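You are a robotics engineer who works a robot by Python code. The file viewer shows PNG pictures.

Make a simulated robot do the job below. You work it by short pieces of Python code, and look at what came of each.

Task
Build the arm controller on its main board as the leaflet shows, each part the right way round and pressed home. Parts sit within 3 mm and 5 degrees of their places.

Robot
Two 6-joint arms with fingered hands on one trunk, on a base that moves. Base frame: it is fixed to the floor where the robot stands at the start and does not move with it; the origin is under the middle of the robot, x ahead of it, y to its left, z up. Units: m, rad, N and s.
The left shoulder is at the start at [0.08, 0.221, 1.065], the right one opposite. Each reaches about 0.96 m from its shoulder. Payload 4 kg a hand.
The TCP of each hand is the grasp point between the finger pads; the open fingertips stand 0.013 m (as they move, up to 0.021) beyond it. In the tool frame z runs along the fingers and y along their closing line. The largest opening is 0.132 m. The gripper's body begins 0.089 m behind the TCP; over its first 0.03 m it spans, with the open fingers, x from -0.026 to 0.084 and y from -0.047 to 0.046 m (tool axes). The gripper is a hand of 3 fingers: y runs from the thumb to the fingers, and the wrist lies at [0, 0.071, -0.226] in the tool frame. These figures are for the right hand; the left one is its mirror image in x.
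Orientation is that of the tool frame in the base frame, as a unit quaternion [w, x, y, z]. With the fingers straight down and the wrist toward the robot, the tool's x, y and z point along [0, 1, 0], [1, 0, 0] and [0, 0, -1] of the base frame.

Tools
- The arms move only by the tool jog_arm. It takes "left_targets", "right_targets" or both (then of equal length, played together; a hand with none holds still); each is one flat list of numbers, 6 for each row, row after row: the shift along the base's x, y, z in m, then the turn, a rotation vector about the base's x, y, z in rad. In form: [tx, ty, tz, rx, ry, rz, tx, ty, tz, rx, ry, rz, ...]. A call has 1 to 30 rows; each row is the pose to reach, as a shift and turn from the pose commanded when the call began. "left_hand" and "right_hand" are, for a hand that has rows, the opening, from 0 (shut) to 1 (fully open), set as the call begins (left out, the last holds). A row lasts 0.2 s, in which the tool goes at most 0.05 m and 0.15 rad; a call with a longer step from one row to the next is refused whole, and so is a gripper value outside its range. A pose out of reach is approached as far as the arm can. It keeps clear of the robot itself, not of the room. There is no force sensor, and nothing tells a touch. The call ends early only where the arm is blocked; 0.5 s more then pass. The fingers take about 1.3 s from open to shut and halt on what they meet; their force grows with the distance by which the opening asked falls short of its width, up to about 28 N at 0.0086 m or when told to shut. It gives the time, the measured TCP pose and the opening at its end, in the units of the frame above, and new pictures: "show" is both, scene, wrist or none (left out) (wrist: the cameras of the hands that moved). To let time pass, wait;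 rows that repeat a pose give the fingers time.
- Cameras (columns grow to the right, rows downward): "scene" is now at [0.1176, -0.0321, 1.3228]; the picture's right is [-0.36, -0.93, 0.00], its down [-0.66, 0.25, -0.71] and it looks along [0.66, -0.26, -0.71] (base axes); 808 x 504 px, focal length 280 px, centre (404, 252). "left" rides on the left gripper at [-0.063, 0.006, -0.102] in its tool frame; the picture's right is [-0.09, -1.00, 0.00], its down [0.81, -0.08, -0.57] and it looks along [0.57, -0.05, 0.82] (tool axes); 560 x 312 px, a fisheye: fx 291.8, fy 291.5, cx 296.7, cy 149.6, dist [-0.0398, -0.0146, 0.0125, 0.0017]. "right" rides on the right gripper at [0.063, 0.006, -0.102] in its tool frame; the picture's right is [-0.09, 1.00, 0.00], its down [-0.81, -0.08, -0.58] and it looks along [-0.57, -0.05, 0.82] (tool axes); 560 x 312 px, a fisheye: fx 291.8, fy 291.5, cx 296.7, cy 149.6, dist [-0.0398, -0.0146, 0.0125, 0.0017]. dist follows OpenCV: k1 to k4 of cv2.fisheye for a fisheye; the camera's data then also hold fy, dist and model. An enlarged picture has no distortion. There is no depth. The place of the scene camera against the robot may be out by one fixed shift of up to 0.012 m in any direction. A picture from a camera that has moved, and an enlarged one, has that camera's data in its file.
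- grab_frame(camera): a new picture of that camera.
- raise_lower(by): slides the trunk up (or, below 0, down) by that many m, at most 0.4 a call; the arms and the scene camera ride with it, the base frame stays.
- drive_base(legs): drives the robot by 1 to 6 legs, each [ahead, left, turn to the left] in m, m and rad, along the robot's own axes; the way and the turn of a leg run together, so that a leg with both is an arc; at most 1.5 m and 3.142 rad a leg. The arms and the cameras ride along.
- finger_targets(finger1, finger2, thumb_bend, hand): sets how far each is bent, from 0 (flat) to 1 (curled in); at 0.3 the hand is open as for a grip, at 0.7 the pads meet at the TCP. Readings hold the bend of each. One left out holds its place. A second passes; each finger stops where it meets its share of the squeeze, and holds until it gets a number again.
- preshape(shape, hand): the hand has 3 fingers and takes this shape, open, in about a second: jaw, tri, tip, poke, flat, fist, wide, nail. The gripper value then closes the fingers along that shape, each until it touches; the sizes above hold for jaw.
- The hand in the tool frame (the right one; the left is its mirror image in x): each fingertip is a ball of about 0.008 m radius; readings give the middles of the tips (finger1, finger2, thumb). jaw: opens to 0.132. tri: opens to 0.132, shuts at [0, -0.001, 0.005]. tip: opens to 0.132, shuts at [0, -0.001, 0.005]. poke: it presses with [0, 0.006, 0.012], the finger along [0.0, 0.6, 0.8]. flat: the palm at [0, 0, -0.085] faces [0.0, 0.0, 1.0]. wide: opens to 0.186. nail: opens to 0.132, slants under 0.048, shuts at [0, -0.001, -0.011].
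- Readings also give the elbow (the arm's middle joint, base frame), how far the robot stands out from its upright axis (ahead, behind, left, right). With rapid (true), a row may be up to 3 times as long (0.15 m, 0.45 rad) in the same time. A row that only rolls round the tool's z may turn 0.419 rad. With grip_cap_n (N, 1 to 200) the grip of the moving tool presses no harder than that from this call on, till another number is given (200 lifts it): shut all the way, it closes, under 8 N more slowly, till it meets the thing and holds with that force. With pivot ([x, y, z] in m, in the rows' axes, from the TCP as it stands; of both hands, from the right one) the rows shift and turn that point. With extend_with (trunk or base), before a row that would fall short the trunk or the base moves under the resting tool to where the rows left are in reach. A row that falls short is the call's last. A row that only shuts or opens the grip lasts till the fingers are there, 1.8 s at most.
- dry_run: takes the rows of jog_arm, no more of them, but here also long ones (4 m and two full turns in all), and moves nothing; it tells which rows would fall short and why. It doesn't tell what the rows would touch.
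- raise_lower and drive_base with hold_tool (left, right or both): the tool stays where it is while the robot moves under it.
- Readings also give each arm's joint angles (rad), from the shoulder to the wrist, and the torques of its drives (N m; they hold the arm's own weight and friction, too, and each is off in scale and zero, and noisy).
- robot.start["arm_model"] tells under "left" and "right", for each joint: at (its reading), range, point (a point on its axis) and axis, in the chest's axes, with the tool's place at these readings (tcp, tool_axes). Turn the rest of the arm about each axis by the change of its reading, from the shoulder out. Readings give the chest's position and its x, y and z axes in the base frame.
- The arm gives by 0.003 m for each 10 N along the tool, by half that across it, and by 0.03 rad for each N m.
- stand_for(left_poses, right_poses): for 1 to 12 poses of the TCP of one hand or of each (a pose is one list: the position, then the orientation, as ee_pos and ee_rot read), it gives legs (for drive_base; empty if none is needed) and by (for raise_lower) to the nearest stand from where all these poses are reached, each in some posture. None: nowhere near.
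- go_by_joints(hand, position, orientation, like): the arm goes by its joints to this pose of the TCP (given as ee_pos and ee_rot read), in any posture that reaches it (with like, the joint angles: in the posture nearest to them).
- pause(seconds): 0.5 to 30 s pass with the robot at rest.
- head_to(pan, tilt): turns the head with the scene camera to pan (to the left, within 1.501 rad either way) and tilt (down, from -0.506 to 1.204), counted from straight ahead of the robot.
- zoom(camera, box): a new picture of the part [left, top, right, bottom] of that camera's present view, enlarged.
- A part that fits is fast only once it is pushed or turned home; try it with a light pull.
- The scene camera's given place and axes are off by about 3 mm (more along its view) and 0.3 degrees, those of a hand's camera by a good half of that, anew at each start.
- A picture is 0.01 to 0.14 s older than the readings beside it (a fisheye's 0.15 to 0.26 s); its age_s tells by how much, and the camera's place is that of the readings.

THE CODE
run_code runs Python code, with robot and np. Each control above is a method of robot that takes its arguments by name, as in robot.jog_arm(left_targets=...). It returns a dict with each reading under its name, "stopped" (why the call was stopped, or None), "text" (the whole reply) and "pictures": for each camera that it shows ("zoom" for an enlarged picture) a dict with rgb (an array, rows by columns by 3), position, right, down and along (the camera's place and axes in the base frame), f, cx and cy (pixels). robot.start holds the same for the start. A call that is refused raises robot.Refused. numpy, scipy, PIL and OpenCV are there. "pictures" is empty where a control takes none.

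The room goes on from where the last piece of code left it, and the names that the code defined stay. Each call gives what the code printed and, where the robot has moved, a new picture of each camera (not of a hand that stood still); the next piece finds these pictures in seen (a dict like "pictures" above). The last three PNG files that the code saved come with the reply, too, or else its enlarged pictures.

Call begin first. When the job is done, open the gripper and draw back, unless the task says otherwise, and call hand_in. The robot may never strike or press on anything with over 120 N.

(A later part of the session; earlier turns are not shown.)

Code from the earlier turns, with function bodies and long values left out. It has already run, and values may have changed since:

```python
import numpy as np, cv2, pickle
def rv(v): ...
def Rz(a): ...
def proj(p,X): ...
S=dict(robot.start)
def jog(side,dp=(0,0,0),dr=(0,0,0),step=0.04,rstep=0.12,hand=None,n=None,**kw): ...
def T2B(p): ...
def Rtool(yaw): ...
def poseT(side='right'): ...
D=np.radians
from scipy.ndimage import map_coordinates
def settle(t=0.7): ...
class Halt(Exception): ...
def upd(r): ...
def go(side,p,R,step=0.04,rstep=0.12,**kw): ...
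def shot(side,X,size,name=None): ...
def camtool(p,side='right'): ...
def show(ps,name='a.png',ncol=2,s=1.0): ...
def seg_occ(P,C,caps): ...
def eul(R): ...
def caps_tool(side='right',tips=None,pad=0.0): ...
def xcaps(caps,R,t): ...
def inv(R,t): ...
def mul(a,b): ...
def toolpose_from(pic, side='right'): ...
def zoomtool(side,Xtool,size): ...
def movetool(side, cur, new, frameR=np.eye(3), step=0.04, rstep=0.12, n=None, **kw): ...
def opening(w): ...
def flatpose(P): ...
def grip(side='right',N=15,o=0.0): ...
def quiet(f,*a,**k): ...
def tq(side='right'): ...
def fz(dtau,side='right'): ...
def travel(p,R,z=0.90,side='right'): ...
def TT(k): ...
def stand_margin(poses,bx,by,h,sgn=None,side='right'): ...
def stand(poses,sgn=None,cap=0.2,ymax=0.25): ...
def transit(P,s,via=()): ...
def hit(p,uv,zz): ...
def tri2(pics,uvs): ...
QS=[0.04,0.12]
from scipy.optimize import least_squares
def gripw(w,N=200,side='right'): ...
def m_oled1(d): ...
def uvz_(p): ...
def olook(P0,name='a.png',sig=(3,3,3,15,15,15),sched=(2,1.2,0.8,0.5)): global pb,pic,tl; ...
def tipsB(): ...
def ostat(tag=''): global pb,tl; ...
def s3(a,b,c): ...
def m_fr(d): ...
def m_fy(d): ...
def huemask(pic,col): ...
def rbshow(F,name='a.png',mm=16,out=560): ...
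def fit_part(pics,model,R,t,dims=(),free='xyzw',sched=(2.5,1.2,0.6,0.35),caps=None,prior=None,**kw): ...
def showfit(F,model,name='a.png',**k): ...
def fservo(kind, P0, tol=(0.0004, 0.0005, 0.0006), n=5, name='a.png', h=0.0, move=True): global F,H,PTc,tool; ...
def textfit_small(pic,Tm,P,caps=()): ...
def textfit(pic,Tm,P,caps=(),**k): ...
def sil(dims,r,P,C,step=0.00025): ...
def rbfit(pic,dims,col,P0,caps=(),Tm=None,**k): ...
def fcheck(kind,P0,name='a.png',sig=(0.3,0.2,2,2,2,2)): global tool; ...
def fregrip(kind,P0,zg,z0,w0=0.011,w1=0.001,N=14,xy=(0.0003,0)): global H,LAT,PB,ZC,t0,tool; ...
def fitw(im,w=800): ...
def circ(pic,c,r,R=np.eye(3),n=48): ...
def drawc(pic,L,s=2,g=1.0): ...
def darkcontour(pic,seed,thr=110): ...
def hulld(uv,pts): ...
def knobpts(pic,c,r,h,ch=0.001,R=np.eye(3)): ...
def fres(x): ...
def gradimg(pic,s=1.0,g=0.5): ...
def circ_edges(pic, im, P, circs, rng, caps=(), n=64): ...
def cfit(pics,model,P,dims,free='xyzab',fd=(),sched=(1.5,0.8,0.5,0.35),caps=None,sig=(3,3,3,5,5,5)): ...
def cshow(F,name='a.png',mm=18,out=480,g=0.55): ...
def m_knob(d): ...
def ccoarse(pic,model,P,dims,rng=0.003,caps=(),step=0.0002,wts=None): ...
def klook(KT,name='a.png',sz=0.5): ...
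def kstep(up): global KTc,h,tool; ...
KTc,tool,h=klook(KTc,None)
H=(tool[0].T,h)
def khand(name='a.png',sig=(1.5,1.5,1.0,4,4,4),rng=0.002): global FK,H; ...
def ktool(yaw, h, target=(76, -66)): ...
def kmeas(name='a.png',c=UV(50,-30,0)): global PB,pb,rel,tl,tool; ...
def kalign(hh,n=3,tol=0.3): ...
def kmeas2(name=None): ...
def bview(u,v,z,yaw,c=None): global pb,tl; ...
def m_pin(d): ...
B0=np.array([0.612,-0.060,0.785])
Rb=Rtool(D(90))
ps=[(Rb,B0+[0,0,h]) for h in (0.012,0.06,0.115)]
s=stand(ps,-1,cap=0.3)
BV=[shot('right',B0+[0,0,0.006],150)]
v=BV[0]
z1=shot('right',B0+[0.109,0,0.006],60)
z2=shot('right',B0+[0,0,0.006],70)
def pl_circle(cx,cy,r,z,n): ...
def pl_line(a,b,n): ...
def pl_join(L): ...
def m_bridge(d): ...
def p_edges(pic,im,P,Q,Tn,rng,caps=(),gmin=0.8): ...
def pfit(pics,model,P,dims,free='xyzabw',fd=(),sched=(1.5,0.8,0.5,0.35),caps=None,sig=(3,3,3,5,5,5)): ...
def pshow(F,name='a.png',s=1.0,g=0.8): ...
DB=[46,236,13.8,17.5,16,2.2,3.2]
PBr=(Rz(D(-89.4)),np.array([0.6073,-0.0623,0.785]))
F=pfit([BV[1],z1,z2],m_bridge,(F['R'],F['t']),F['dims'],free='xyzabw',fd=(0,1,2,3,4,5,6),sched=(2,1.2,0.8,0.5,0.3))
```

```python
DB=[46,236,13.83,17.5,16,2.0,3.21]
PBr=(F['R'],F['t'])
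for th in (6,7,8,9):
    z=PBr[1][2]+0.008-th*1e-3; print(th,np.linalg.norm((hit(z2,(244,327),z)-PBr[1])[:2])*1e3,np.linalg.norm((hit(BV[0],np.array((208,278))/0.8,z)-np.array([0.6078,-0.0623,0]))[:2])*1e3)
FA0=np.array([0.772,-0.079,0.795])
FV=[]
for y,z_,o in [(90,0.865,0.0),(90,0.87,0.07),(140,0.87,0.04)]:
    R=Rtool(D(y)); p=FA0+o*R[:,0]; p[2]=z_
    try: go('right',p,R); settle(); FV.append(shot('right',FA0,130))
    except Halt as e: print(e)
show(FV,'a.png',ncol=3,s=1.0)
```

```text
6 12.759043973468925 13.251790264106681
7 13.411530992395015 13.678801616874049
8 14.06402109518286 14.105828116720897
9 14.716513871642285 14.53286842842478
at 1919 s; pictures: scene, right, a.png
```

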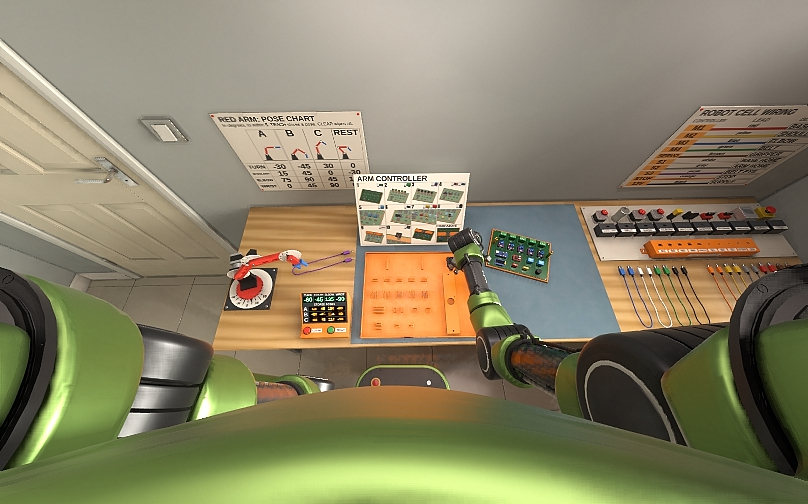

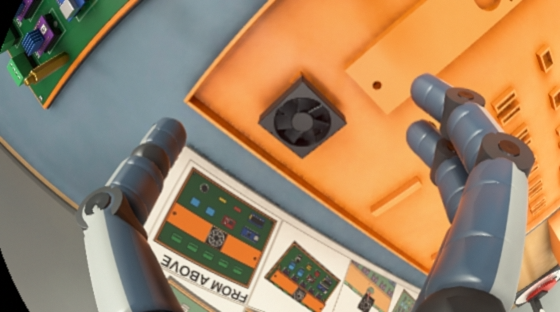

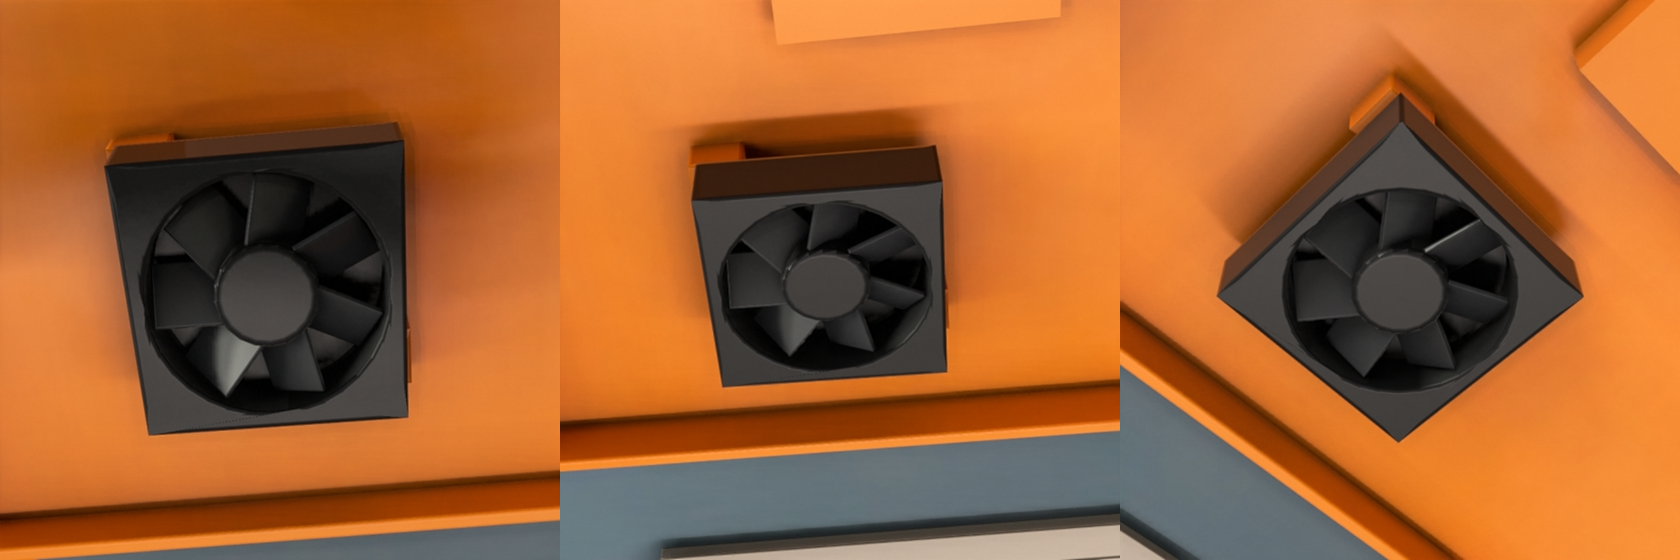

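```python
RG=Rtool(np.pi)@rv([D(-1.8),0,0]); print(RG.round(3))
GB=(RG,np.array([0,0,0.0135]))
def blook(name='a.png',sched=(2.5,1.2,0.6,0.3),far=False):
    global PBr,tool,H,FB
    p,R=poseT(); Hh=mul(inv(R,p),PBr); pics=[zoomtool('right',Hh[1]+Hh[0]@[0,0.02,0.008],230)]
    tool=toolpose_from(pics[0]); caps=xcaps(caps_tool(pad=0.001),*tool)
    FB=pfit(pics,m_bridge,PBr,DB,free='xyzabw',sched=sched,caps=[caps]); PBr=(FB['R'],FB['t']); H=mul(inv(*tool),PBr); e=inv(*H)
    if name: pshow(FB,name,1.3)
    print('bridge T',PBr[1],eul(PBr[0]).round(2),FB['stat'],'| tool in part',(e[1]*1e3).round(2),eul(e[0]@RG.T).round(2))
G=mul(flatpose(PBr),GB); jog('right',hand=opening(0.056),grip_cap_n=200)
travel(G[1]+[0,0,0.025],G[0],z=0.865); settle(); blook()
G=mul(PBr,GB); movetool('right',tool,(G[0],G[1]+[0,0,0.005]),step=0.008); settle(); blook(); t0=tq(); print(S['right_fingertips'])
```

```text
[[-0.    -1.    -0.031]
 [-1.     0.     0.   ]
 [ 0.     0.031 -1.   ]]
bridge T [ 0.6084 -0.0632  0.7854] [-89.34  -0.13  -0.08] (198, 192, 0.014) | tool in part [ 0.42 -1.48 36.84] [-0.17  0.12  0.03]
bridge T [ 0.6088 -0.0625  0.785 ] [-89.34  -0.09  -0.02] (195, 195, 0.017) | tool in part [ 0.52 -0.28 18.56] [ 0.33  0.09 -0.01]
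[[0.0124, 0.0359, 0.0058], [-0.0123, 0.0359, 0.0047], [0.0001, -0.0377, 0.0045]]
at 1926 s; pictures: scene, right, a.png
```

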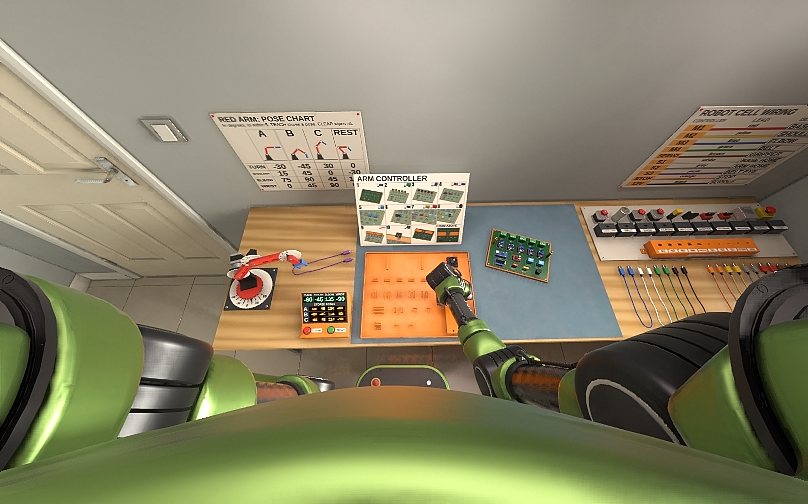

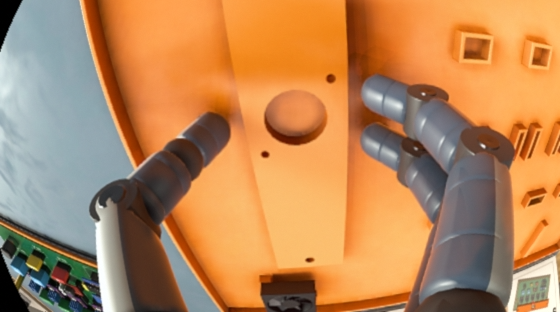

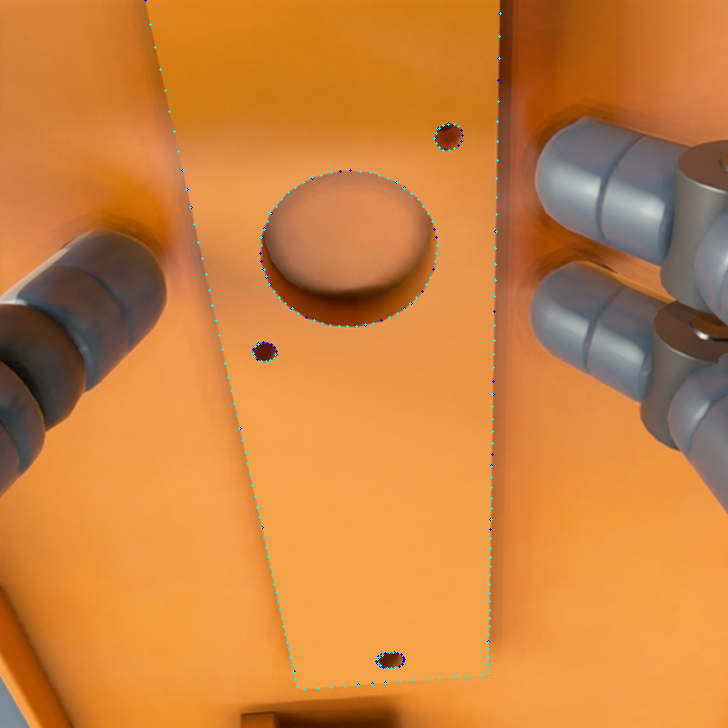

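```python
jog('right',hand=opening(0.050)); settle(0.5)
G=mul(PBr,GB); movetool('right',tool,(G[0],G[1]+[0,0,0.0015]),step=0.004); settle(); blook(None,(1.5,0.6,0.3)); print(fz(tq()-t0),S['right_fingertips'])
for k in range(3):
    jog('right',[0,0,-0.0013],n=1); settle(); blook(None,(1.5,0.6,0.3)); f_=fz(tq()-t0); print(f_,S['right_fingertips'])
    if f_[2]>3.5: break
pshow(FB,'a.png',1.3)
```

```text
bridge T [ 0.6076 -0.0627  0.7855] [-89.38  -0.14  -0.08] (191, 188, 0.019) | tool in part [ 0.39  0.62 15.5 ] [-0.17 -0.1  -0.05]
[-0.9 -0.7  2.8] [[0.0117, 0.0331, 0.006], [-0.0129, 0.0329, 0.0052], [-0.0004, -0.0344, 0.0035]]
bridge T [ 0.6075 -0.0627  0.7857] [-89.38  -0.05  -0.08] (186, 183, 0.02) | tool in part [-0.02  0.7  15.32] [-0.2  -0.28 -0.03]
[-2.6  0.4  6. ] [[0.0117, 0.0331, 0.006], [-0.0129, 0.0329, 0.0052], [-0.0004, -0.0344, 0.0035]]
at 1931 s; pictures: scene, right, a.png
```

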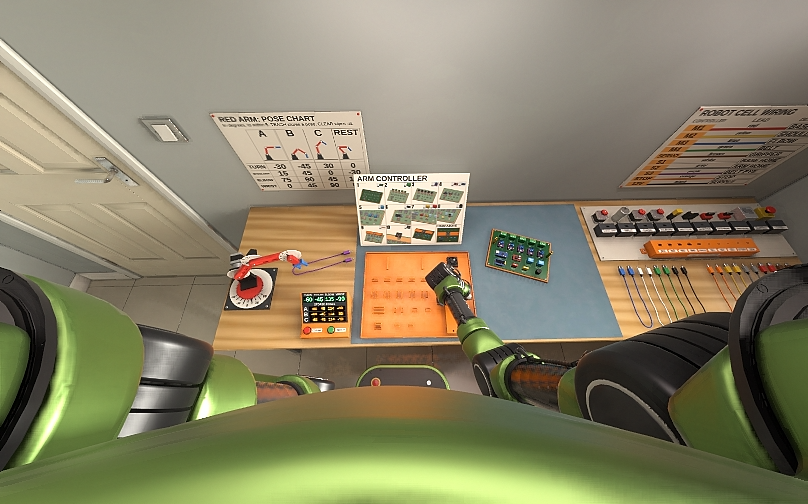

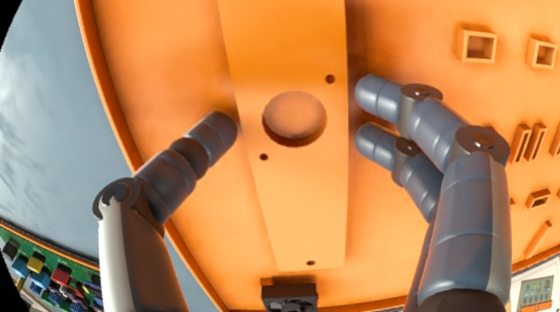

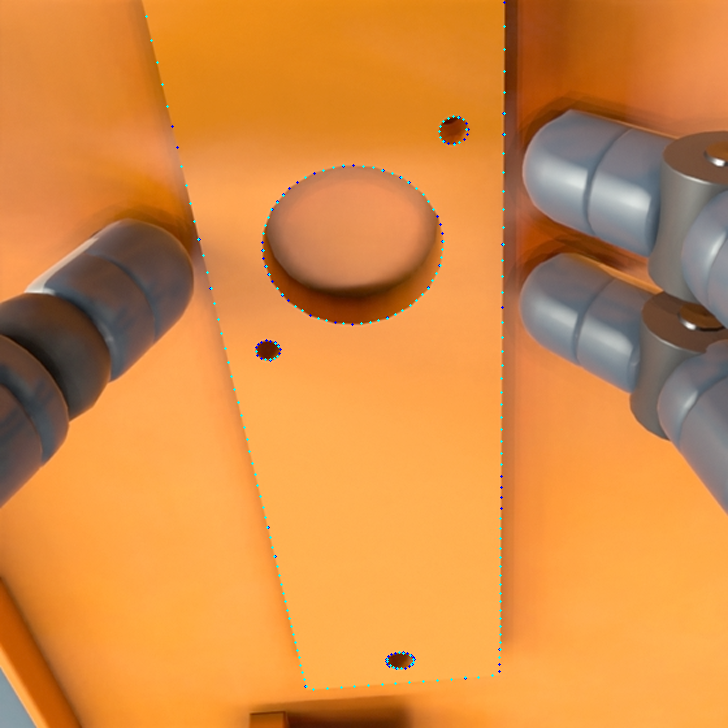

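```python
gripw(0.043,N=10); blook(None,(1.5,0.6,0.3))
gripw(0.039,N=16); blook(None,(1.5,0.6,0.3)); print(fz(tq()-t0))
jog('right',[0,0,0.006],step=0.002); settle(0.7)
def bhand(name=None,sched=(2.5,1.2,0.6,0.3)):
    global H,FB
    pic=camtool(zoomtool('right',H[1]+H[0]@[0,0.02,0.008],230)); FB=pfit([pic],m_bridge,H,DB,free='xyzabw',sched=sched,caps=[caps_tool(pad=0.001)]); H=(FB['R'],FB['t']); e=inv(*H)
    if name: pshow(FB,name,1.3)
    tp=(np.array(S['right_fingertips'])-H[1])@H[0]
    print('tool in part',(e[1]*1e3).round(2),eul(e[0]@RG.T).round(2),FB['stat'],'tips z',(tp[:,2]*1e3).round(1),'w %.1f'%(S['right_grip_width']*1e3))
bhand(); settle(3); bhand(); settle(3); bhand('a.png')
```

```text
asked 43.0 reads 42.0 [[12.4, 30.6, 5.9], [-12.7, 30.7, 5.9], [0.8, -30.0, 4.4]]
bridge T [ 0.6085 -0.0627  0.7851] [-89.53  -0.03  -0.04] (169, 168, 0.018) | tool in part [ 0.41  0.69 15.75] [-0.06 -0.31 -0.01]
asked 39.0 reads 42.1 [[12.2, 29.6, 5.2], [-12.1, 28.8, 4.8], [0.2, -28.4, 4.3]]
bridge T [ 0.6091 -0.0614  0.7848] [-89.39  -0.12  -0.04] (171, 168, 0.021) | tool in part [ 0.59  0.7  15.13] [ 0.   -0.08 -0.04]
[-1.  -0.7  4. ]
tool in part [ 0.93  0.75 20.93] [ 0.6  -1.05 -2.15] (108, 100, 0.038) tips z [16.7 15.6 16.8] w 37.5
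tool in part [ 1.09  0.7  20.3 ] [ 0.6  -1.   -2.07] (111, 101, 0.041) tips z [16.3 15.5 16.2] w 39.8
tool in part [ 1.18  0.66 20.29] [ 0.59 -0.63 -2.01] (116, 107, 0.045) tips z [16.5 15.6 16. ] w 39.8
at 1942 s; pictures: scene, right, a.png
```

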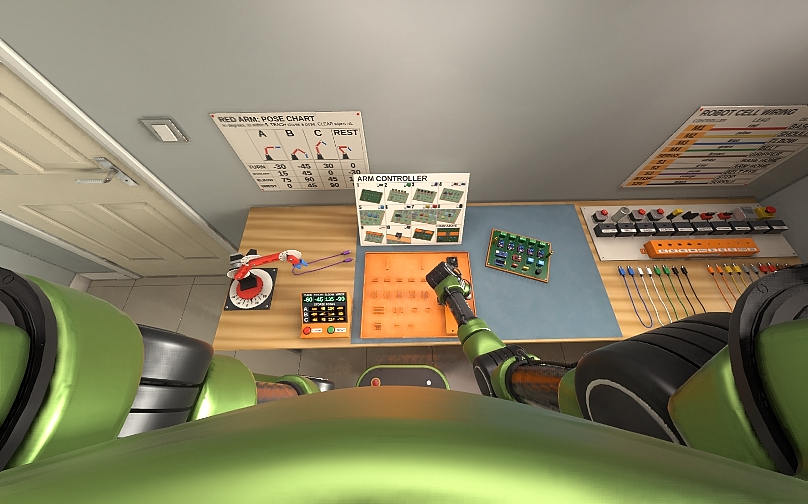

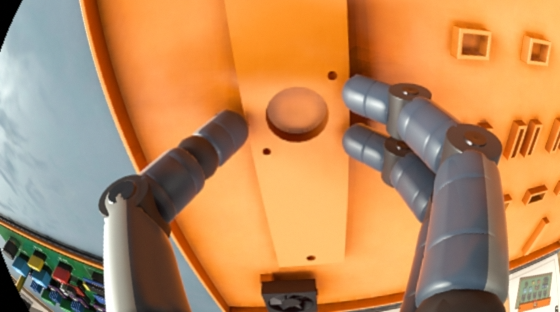

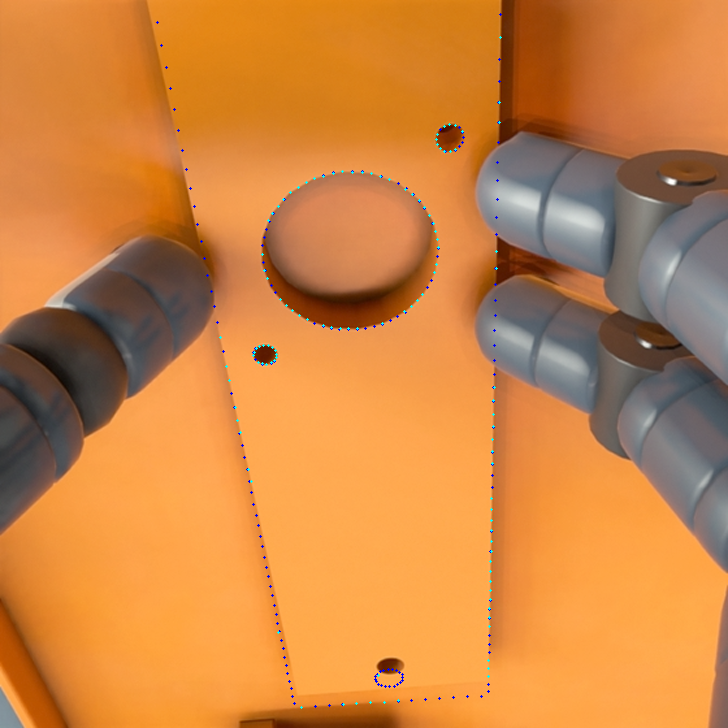

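```python
jog('right',hand=opening(0.056),grip_cap_n=200); jog('right',[0,0,0.05],step=0.015); settle()
upd(robot.preshape(shape='nail',hand='right'))
ims=[]
for w in (0.06,0.052,0.048,0.044,0.04,0.03,0.02,0.01):
    gripw(w); print('   ',{k:v for k,v in S.items() if 'bend' in k and 'right' in k})
    if w in (0.06,0.048,0.04,0.02): ims.append(zoomtool('right',np.array([0,0,-0.005]),280))
show(ims,'a.png',ncol=2)
```

```text
asked 60.0 reads 60.0 [[12.2, 37.3, -1.9], [-12.4, 37.3, -3.3], [0.3, -38.8, -3.6]]
    {'right_bend': [0.53, 0.53, 0.48]}
asked 52.0 reads 52.2 [[12.0, 34.2, -8.0], [-12.5, 34.1, -8.9], [0.0, -35.1, -9.1]]
    {'right_bend': [0.57, 0.57, 0.48]}
asked 48.0 reads 47.7 [[11.8, 32.1, -11.5], [-12.1, 31.7, -11.7], [0.7, -32.5, -11.7]]
    {'right_bend': [0.59, 0.59, 0.48]}
asked 44.0 reads 43.0 [[12.1, 30.0, -11.0], [-11.6, 30.1, -9.7], [-0.5, -30.8, -12.1]]
    {'right_bend': [0.61, 0.61, 0.48]}
asked 40.0 reads 39.8 [[12.0, 28.0, -11.1], [-12.6, 27.7, -10.8], [0.3, -29.4, -13.0]]
    {'right_bend': [0.62, 0.62, 0.48]}
asked 30.0 reads 30.3 [[12.6, 21.7, -10.9], [-12.5, 21.8, -10.8], [-0.1, -23.8, -12.0]]
    {'right_bend': [0.66, 0.66, 0.48]}
asked 20.0 reads 20.3 [[12.0, 16.7, -10.7], [-11.9, 18.1, -11.1], [-0.5, -19.2, -11.8]]
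    {'right_bend': [0.7, 0.7, 0.48]}
asked 10.0 reads 10.3 [[11.8, 13.0, -10.6], [-12.5, 12.6, -11.6], [-0.2, -14.3, -11.5]]
    {'right_bend': [0.72, 0.72, 0.54]}
at 1961 s; pictures: scene, right, a.png
```

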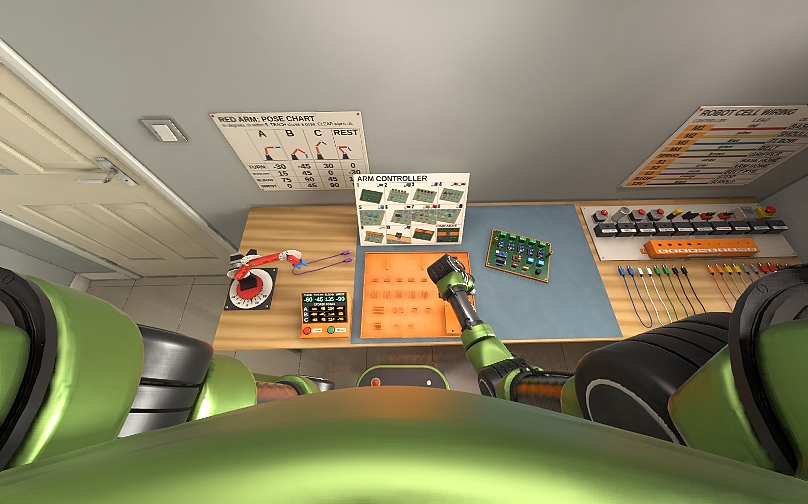

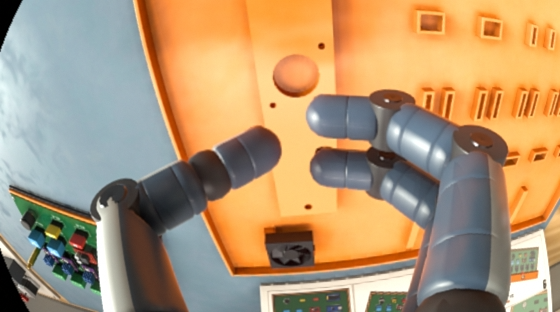

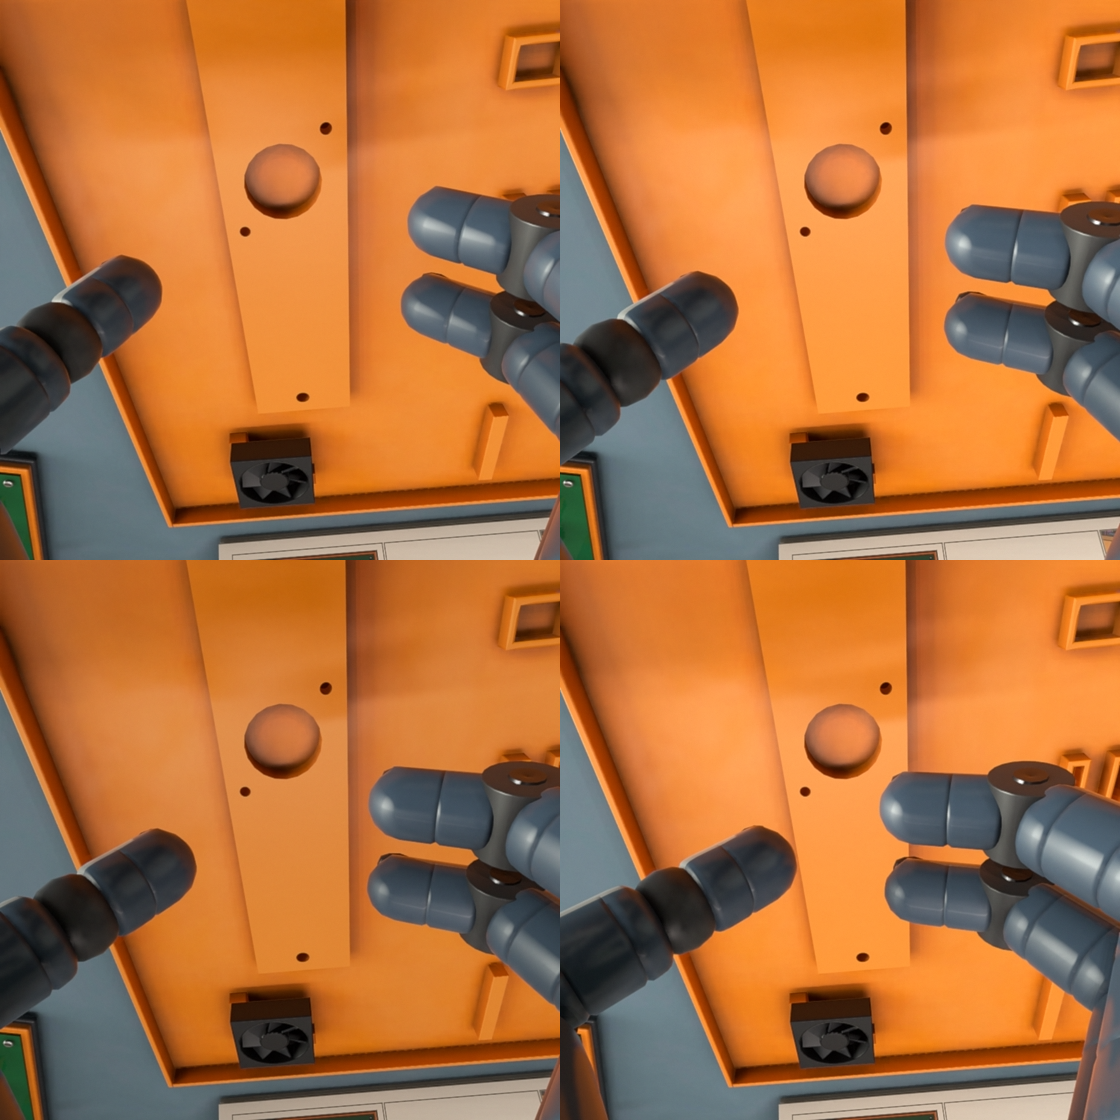

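```python
gripw(0.050)
def tipsP(): return ((np.array(S['right_fingertips'])-H[1])@H[0]*1e3).round(1)
RG=Rtool(np.pi)@rv([D(-0.8),0,0])
blook(None)
G=mul(PBr,(RG,np.array([0.0003,0,0.008]))); movetool('right',tool,G,step=0.012); settle(); blook(None); print(tipsP().tolist()); t0=tq()
tp=tipsP(); cx=(tp[:2,0].mean()+tp[2,0])/2; e=inv(*H)[1]
G=mul(PBr,(RG,np.array([e[0]-cx*1e-3,0,0.002]))); movetool('right',tool,G,step=0.003); settle(); blook('a.png'); print(tipsP().tolist(),fz(tq()-t0))
```

```text
asked 50.0 reads 49.3 [[12.8, 31.3, -11.2], [-12.0, 32.9, -10.0], [0.2, -34.5, -10.9]]
bridge T [ 0.6081 -0.0613  0.7853] [-89.73  -0.06   0.  ] (207, 195, 0.017) | tool in part [ 2.09  0.5  69.32] [ 0.27  1.04 -0.08]
bridge T [ 0.6093 -0.0614  0.785 ] [-89.73  -0.02   0.05] (186, 185, 0.017) | tool in part [ 0.03 -0.41  8.3 ] [ 0.3  -0.01  0.21]
[[-31.0, -13.4, 19.9], [-32.8, 11.4, 18.8], [34.7, -0.5, 18.7]]
bridge T [ 0.6079 -0.0608  0.7846] [-89.75  -0.08  -0.04] (192, 189, 0.017) | tool in part [-1.68  0.48  1.48] [-0.21 -0.06  0.12]
[[-32.9, -12.2, 13.1], [-34.4, 12.6, 11.9], [33.0, 0.1, 11.9]] [ 0.2 -1.6 -0.9]
at 1967 s; pictures: scene, right, a.png
```

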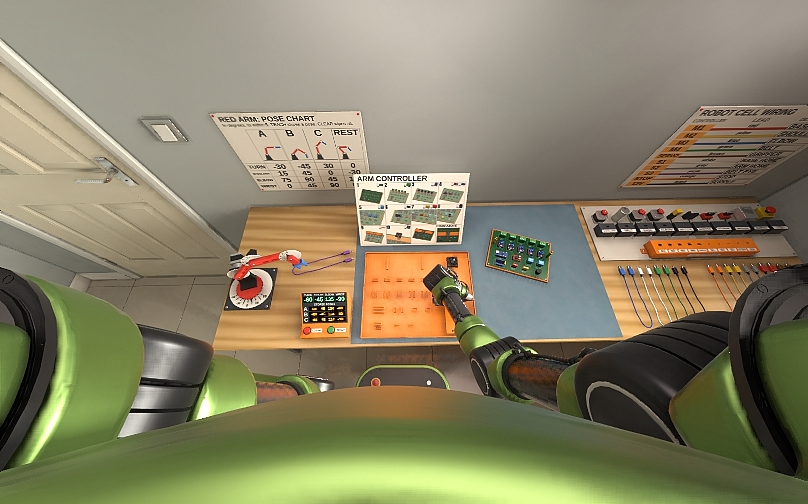

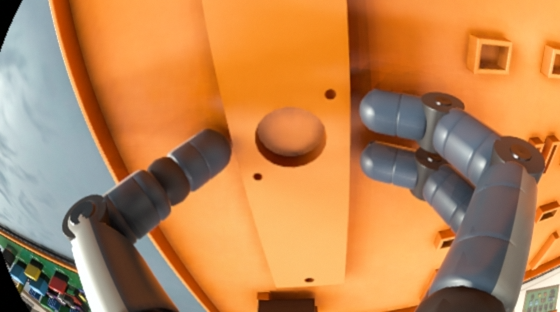

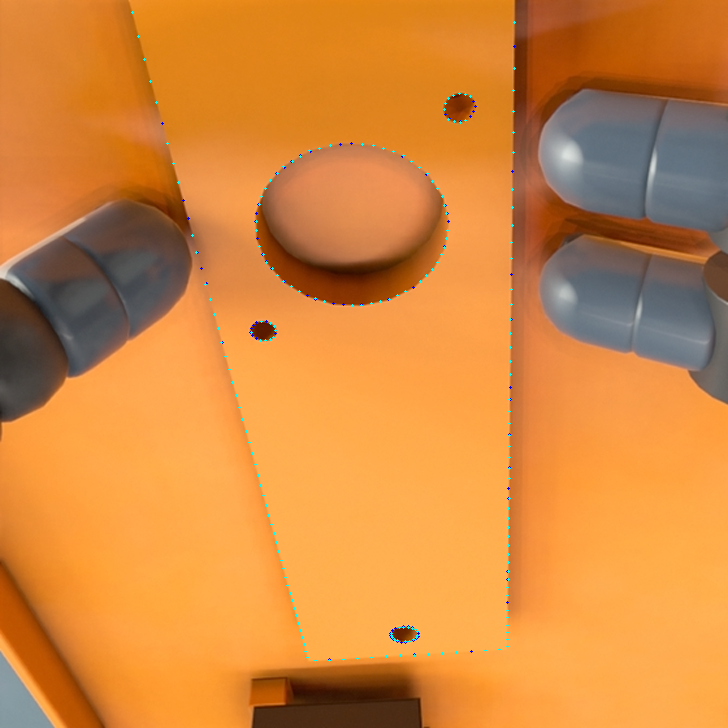

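```python
t0=tq()
for k in range(6):
    jog('right',[0,0,-0.0013],n=1); settle(); quiet(blook,None,(1.5,0.6,0.3)); f_=fz(tq()-t0); print((inv(*H)[1]*1e3).round(2),f_,tipsP().tolist())
    if f_[2]>3.5: break
pshow(FB,'a.png',1.3)
```

```text
[-1.43  0.16  0.57] [-0.2  0.7  0. ] [[-32.6, -12.5, 12.1], [-34.2, 12.3, 11.0], [33.2, -0.2, 11.0]]
[-1.78  0.11  0.43] [-0.  -1.6  3.4] [[-33.0, -12.6, 11.9], [-34.5, 12.2, 10.8], [32.8, -0.3, 11.0]]
[-1.29  0.22  0.12] [-3.  -0.7  7.8] [[-32.6, -12.4, 11.4], [-34.1, 12.4, 10.3], [33.3, -0.2, 10.8]]
at 1971 s; pictures: scene, a.png
```

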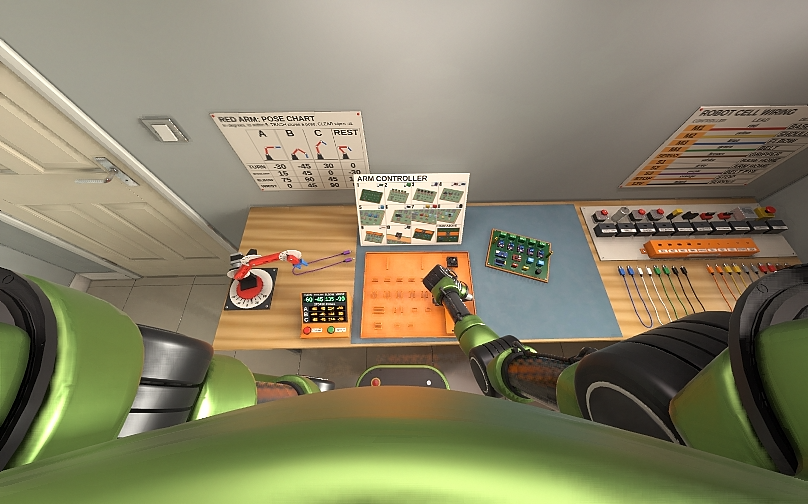

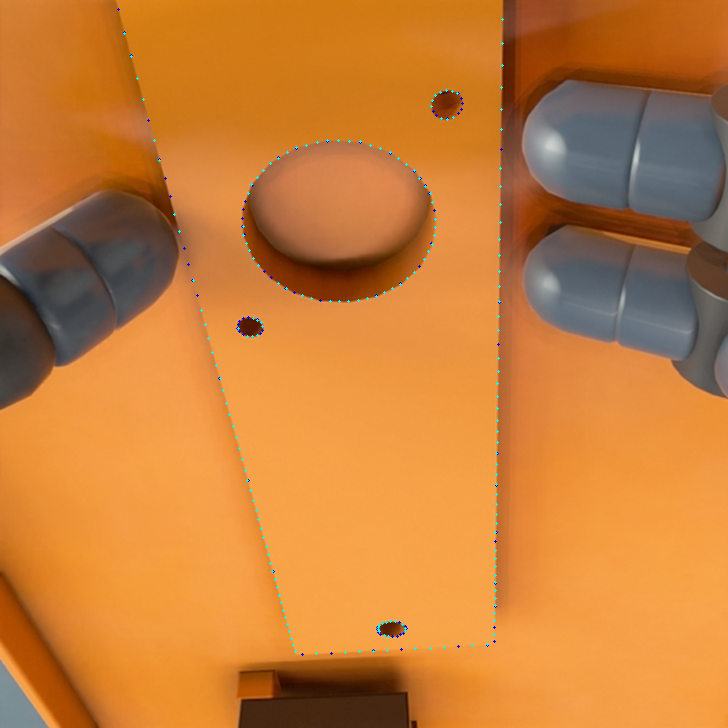

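```python
jog('right',[0,0,0.0008],n=1)
grip(N=5); settle(1.0); quiet(blook,None,(1.5,0.6,0.3)); print((inv(*H)[1]*1e3).round(2),fz(tq()-t0),tipsP().tolist())
for k in range(3):
    jog('right',[0,0,0.002],n=1); settle(0.5); quiet(blook,None,(2.5,1.2,0.6,0.3)); print(PBr[1],eul(PBr[0]).round(2),(inv(*H)[1]*1e3).round(2),fz(tq()-t0),tipsP().tolist(),FB['stat'])
pshow(FB,'a.png',1.3)
```

```text
grip w 0.0424 [[0.0117, 0.0284, -0.0113], [-0.0123, 0.0277, -0.0106], [-0.0003, -0.0294, -0.0126]]
[-1.08  0.36 -1.11] [-1.3 -0.7  3.2] [[-29.4, -11.2, 10.5], [-28.6, 12.8, 9.8], [28.5, 0.4, 11.1]]
[ 0.6087 -0.0611  0.7843] [-89.47   1.98  -0.09] [-0.88  0.36 -0.04] [-0.2  0.5  1.2] [[-29.6, -11.1, 10.6], [-28.7, 12.9, 9.9], [28.2, 0.4, 13.3]] (179, 177, 0.016)
[ 0.6085 -0.0612  0.7879] [-89.31   6.48  -0.11] [-2.36  0.31  1.15] [ 0.8 -0.  -0.8] [[-30.0, -11.3, 9.6], [-29.3, 12.4, 9.1], [23.5, -0.1, 16.5]] (174, 172, 0.02)
[ 0.6093 -0.0617  0.7883] [-89.5    7.39  -0.02] [-2.64  0.31  1.82] [ 0.2 -0.5  0.2] [[-30.4, -11.4, 9.9], [-29.7, 12.3, 9.4], [22.5, 0.1, 16.3]] (179, 176, 0.019)
at 1978 s; pictures: scene, right, a.png
```

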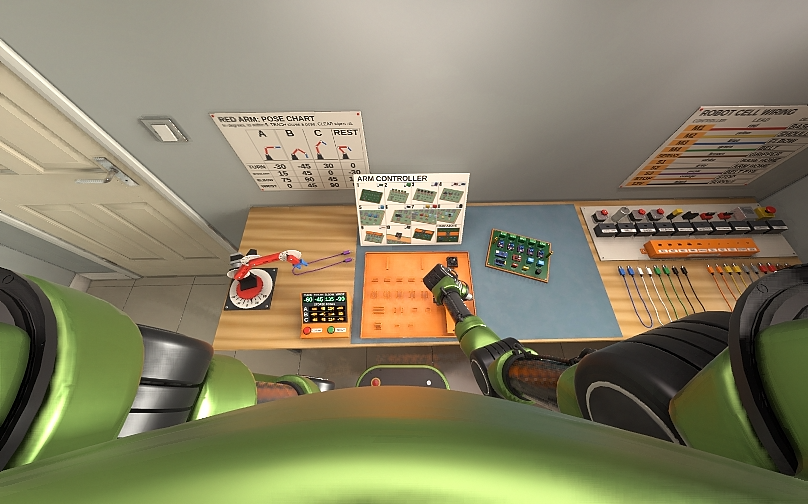

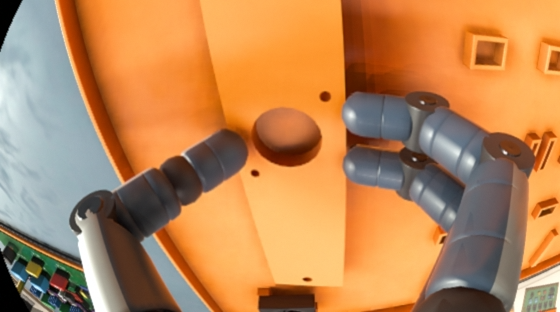

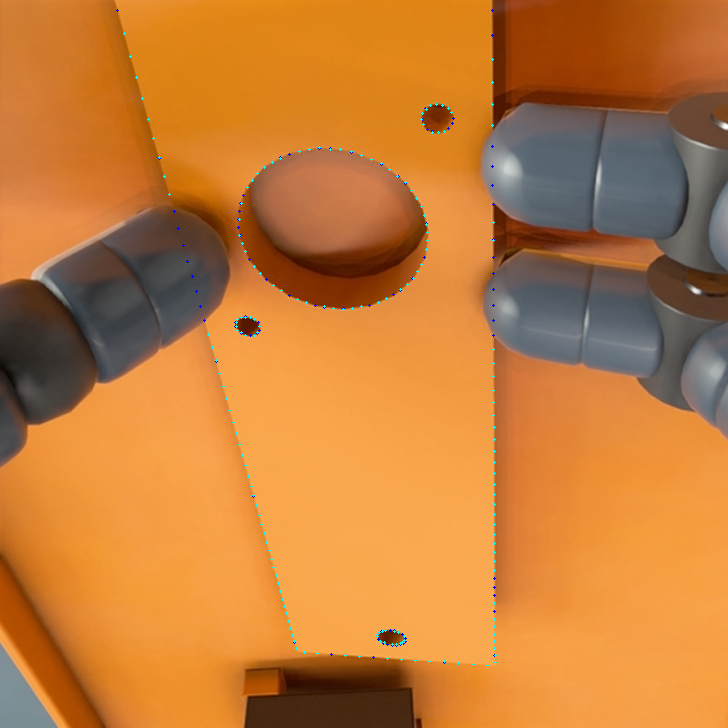

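```python
jog('right',[0,0,-0.003],step=0.001); jog('right',hand=opening(0.044),grip_cap_n=200); jog('right',hand=opening(0.048)); settle(0.5)
jog('right',[0,0,0.04],step=0.01); upd(robot.preshape(shape='jaw',hand='right')); gripw(0.052)
PBr=(flatpose(PBr)[0],np.r_[PBr[1][:2],0.785]); blook(None,(4,2.5,1.2,0.6,0.3))
RG=Rtool(np.pi)@rv([D(-0.6),0,0])
G=mul(PBr,(RG,np.array([0,0,0.020]))); movetool('right',tool,G,step=0.01); settle(); blook(None); print(tipsP().tolist())
G=mul(PBr,(RG,np.array([-0.0005,0,0.017]))); movetool('right',tool,G,step=0.01); settle(); blook(None); print(tipsP().tolist()); t0=tq()
for k in range(6):
    jog('right',[0,0,-0.0013],n=1); settle(); quiet(blook,None,(1.5,0.6,0.3)); f_=fz(tq()-t0); print((inv(*H)[1]*1e3).round(2),eul(inv(*H)[0]@RG.T).round(2),f_,tipsP().tolist())
    if f_[2]>7: break
pshow(FB,'a.png',1.3)
```

```text
asked 52.0 reads 51.8 [[11.6, 33.6, 5.2], [-12.0, 33.7, 4.7], [0.8, -34.7, 4.4]]
bridge T [ 0.6099 -0.0621  0.7848] [-89.46   0.03  -0.01] (198, 187, 0.019) | tool in part [-2.42 -0.62 41.75] [-0.49 -0.1   0.15]
bridge T [ 0.6093 -0.0617  0.7835] [-89.4   -0.08  -0.03] (192, 192, 0.017) | tool in part [ 0.39  0.41 19.97] [-0.    0.05 -0.45]
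[[-33.3, -11.2, 15.2], [-33.4, 12.4, 15.6], [35.0, -0.4, 15.2]]
bridge T [ 0.6098 -0.062   0.7847] [-89.5    0.04  -0.12] (188, 187, 0.018) | tool in part [-0.74 -0.74 17.08] [-0.01 -0.01 -0.  ]
[[-34.4, -12.3, 12.2], [-34.5, 11.3, 12.7], [33.9, -1.5, 12.3]]
[-0.57 -0.15 16.01] [-0.    0.03  0.01] [-0.3 -0.6  0.9] [[-34.2, -11.7, 11.2], [-34.3, 11.9, 11.7], [34.1, -1.0, 11.2]]
[-1.04 -0.51 14.77] [-0.01 -0.09 -0.01] [-1.  -0.2  2.1] [[-34.7, -12.1, 9.9], [-34.8, 11.5, 10.4], [33.6, -1.3, 10.1]]
[-0.65 -0.49 14.89] [-0.02 -0.23  0.03] [-1.1  0.1  4.4] [[-34.3, -12.1, 9.9], [-34.4, 11.5, 10.4], [34.0, -1.3, 10.3]]
[-0.6  -0.46 14.5 ] [-0.02 -0.25  0.05] [-1.7  1.1  6.2] [[-34.2, -12.0, 9.5], [-34.3, 11.6, 10.0], [34.1, -1.3, 9.9]]
[-0.89 -0.38 14.51] [-0.06 -0.46  0.08] [-3.1  0.8 10.6] [[-34.5, -11.9, 9.4], [-34.6, 11.7, 9.9], [33.8, -1.2, 10.0]]
at 1995 s; pictures: scene, right, a.png
```

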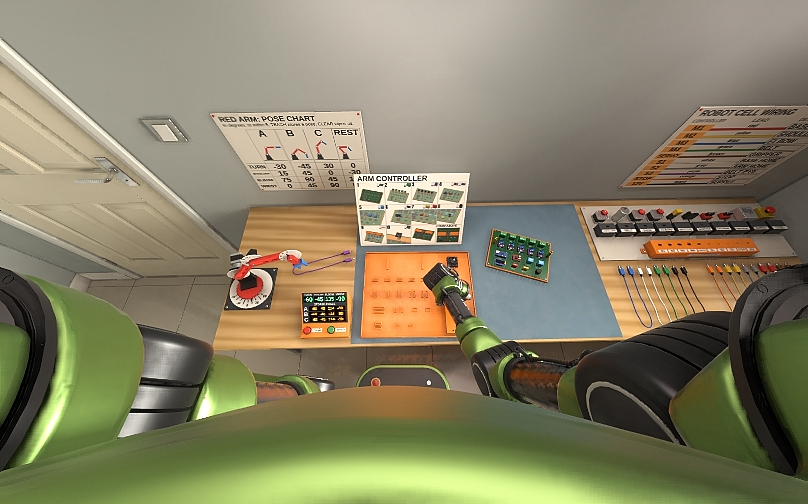

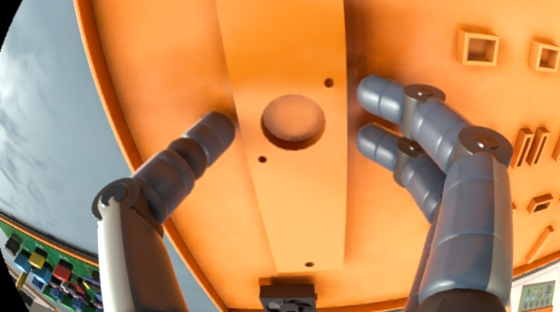

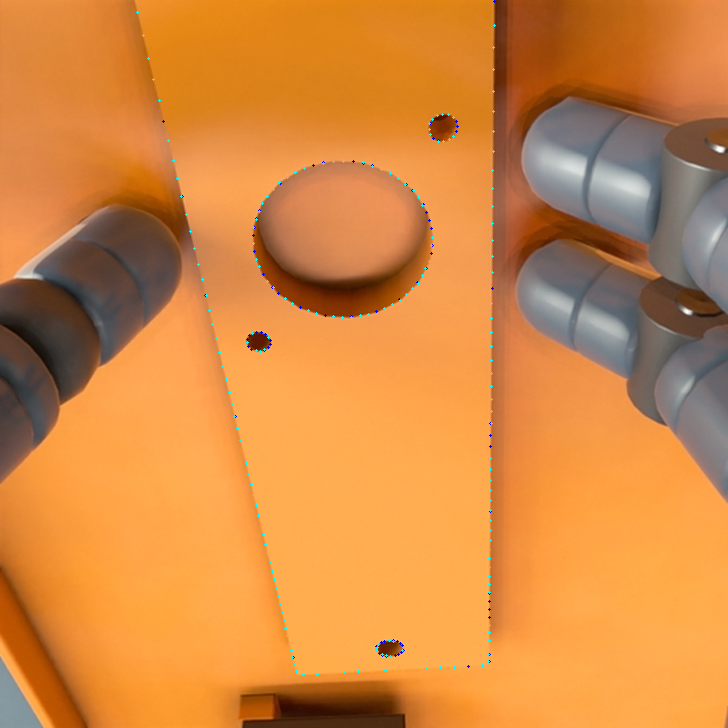

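```python
def brep(tag=''):
    quiet(blook,None,(2.5,1.2,0.6,0.3)); e=inv(*H); print(tag,'z %.1f'%(PBr[1][2]*1e3),eul(PBr[0]).round(1),'| tool',(e[1]*1e3).round(1),eul(e[0]@RG.T).round(1),'F',fz(tq()-t0),tipsP()[:,[0,2]].tolist(),FB['stat'][:2])
gripw(0.039,N=8); brep('closed')
for k in range(7):
    jog('right',[0,0,0.0015],n=1); settle(0.5); brep(k)
    if tipsP()[:,2].max()>12: break
pshow(FB,'a.png',1.3)
```

```text
asked 39.0 reads 43.7 [[12.4, 28.1, 4.6], [-11.4, 27.8, 4.6], [-0.4, -30.8, 2.5]]
closed z 785.1 [-89.4  -0.1  -0.1] | tool [-1.5 -0.3 14.1] [-0.  -0.2  0.1] F [-2.  -1.7  9. ] [[-29.6, 9.7], [-29.3, 9.7], [29.3, 11.4]] (172, 171)
0 z 785.0 [-89.4  -0.   -0. ] | tool [-1.6 -0.3 14.2] [-0.  -0.4  0. ] F [-2.  -1.6  7.9] [[-28.5, 9.1], [-28.4, 9.1], [29.1, 11.5]] (176, 172)
1 z 785.9 [-89.5   0.   -0.1] | tool [-1.3 -0.3 14.5] [-0.  -0.1  0. ] F [ 0.1 -0.8  2.8] [[-29.2, 9.6], [-28.6, 9.6], [29.2, 9.9]] (173, 171)
2 z 786.1 [-89.5   0.4  -0.1] | tool [-1.3 -0.3 14.7] [-0.  -0.4 -0. ] F [-0.2  0.9  1.4] [[-29.2, 9.7], [-28.6, 9.7], [29.2, 10.3]] (177, 176)
3 z 786.1 [-89.5   0.9  -0.1] | tool [-1.4 -0.3 14.8] [-0.  -0.8  0.1] F [-0.4  0.9 -1.1] [[-29.3, 9.6], [-28.7, 9.7], [29.1, 10.7]] (176, 173)
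4 z 787.1 [-89.5   0.7  -0.1] | tool [-1.4 -0.3 14.9] [-0.  -0.7  0.1] F [-0.6  0.9  2. ] [[-29.3, 9.7], [-28.7, 9.7], [29.1, 10.6]] (177, 172)
5 z 788.1 [-89.5   0.7  -0. ] | tool [-1.4 -0.3 14.9] [-0.  -0.8  0. ] F [-1.9  0.   4.1] [[-29.3, 9.7], [-28.7, 9.7], [29.1, 10.7]] (176, 171)
6 z 789.3 [-89.5   0.7  -0.1] | tool [-1.4 -0.3 14.9] [-0.  -0.7  0. ] F [-0.8  0.5  0.5] [[-29.2, 9.7], [-28.6, 9.7], [29.2, 10.7]] (170, 165)
at 2004 s; pictures: scene, right, a.png
```

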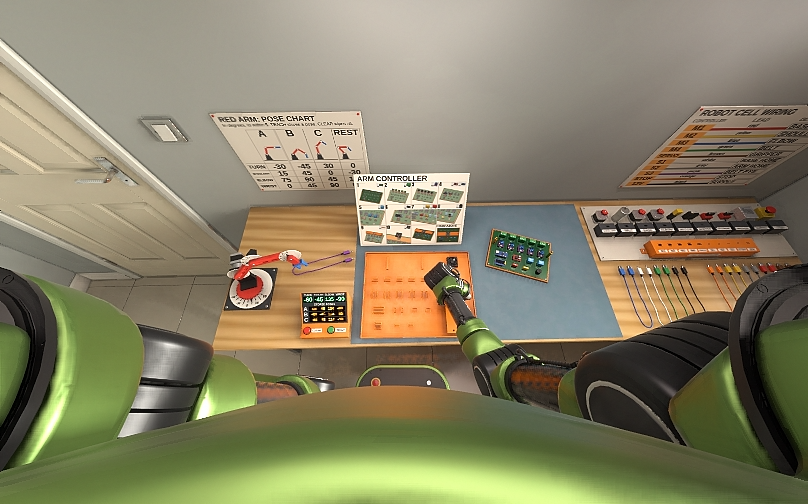

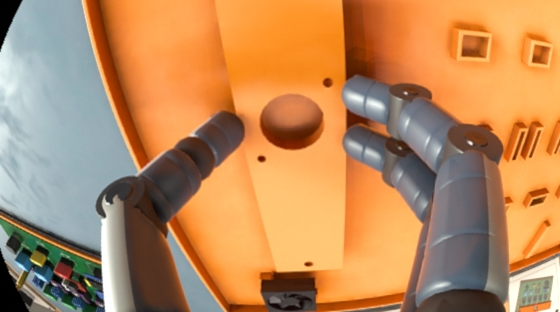

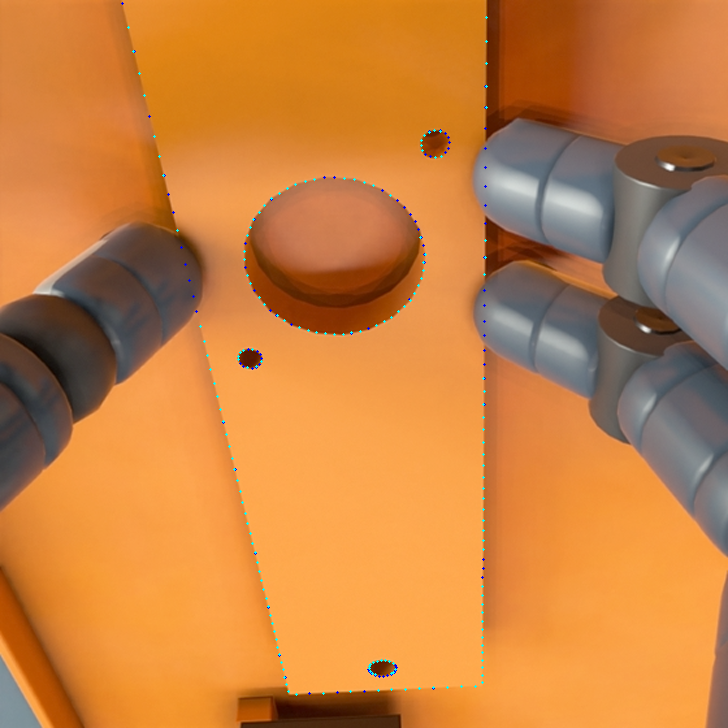

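```python
settle(1.5); brep('wait')
jog('right',[0,0,0.0095],step=0.002); settle(0.5); PBr=(PBr[0],PBr[1]+[0,0,0.0095]); brep('up')
assert PBr[1][2]>0.7965 and tipsP()[:,2].max()<11.6
jog('right',T2B(np.array([-0.026,0,0])),step=0.004); settle(0.5); PBr=(PBr[0],PBr[1]+[-0.026,0,0]); brep('over')
# tip the far end down: rotation about +Y (T) through the wall's edge
Xw=0.481; ang=np.arctan(0.0105/(PBr[1][0]+0.118-Xw)); print(np.degrees(ang),PBr[1])
Pt=(rv([0,ang,0])@flatpose(PBr)[0],np.array([PBr[1][0],PBr[1][1],0.7955-(PBr[1][0]-Xw)*np.tan(ang)+0.0003]))
t0=tq(); movetool('right',tool,mul(Pt,inv(*H)),step=0.002,rstep=0.012); settle(0.5); PBr=Pt; brep('down'); pshow(FB,'a.png',1.3)
```

```text
wait z 789.3 [-89.5   0.7  -0.1] | tool [-1.4 -0.3 14.9] [-0.  -0.7  0.1] F [-0.6  1.  -0.3] [[-29.3, 9.7], [-28.7, 9.7], [29.1, 10.7]] (177, 173)
up z 799.3 [-89.5   0.7  -0.2] | tool [-1.4 -0.4 15. ] [-0.  -0.7  0. ] F [-0.4  0.4 -0.1] [[-28.5, 9.8], [-27.9, 9.5], [29.1, 10.7]] (180, 171)
over z 800.2 [-89.5   0.8  -0.1] | tool [-1.7 -0.3 15.2] [-0.  -0.7  0.1] F [ 1.4  0.5 -2.3] [[-28.8, 10.0], [-28.3, 9.8], [28.8, 11.0]] (166, 165)
2.7320804278388326 [ 0.583  -0.0637  0.8002]
down z 790.5 [-89.4  -0.   -2.9] | tool [-1.7 -0.4 15.3] [-0.  -0.6  0.5] F [0.1 0.4 1.2] [[-28.8, 10.0], [-28.3, 9.9], [28.8, 11.0]] (177, 175)
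at 2011 s; pictures: scene, right, a.png
```

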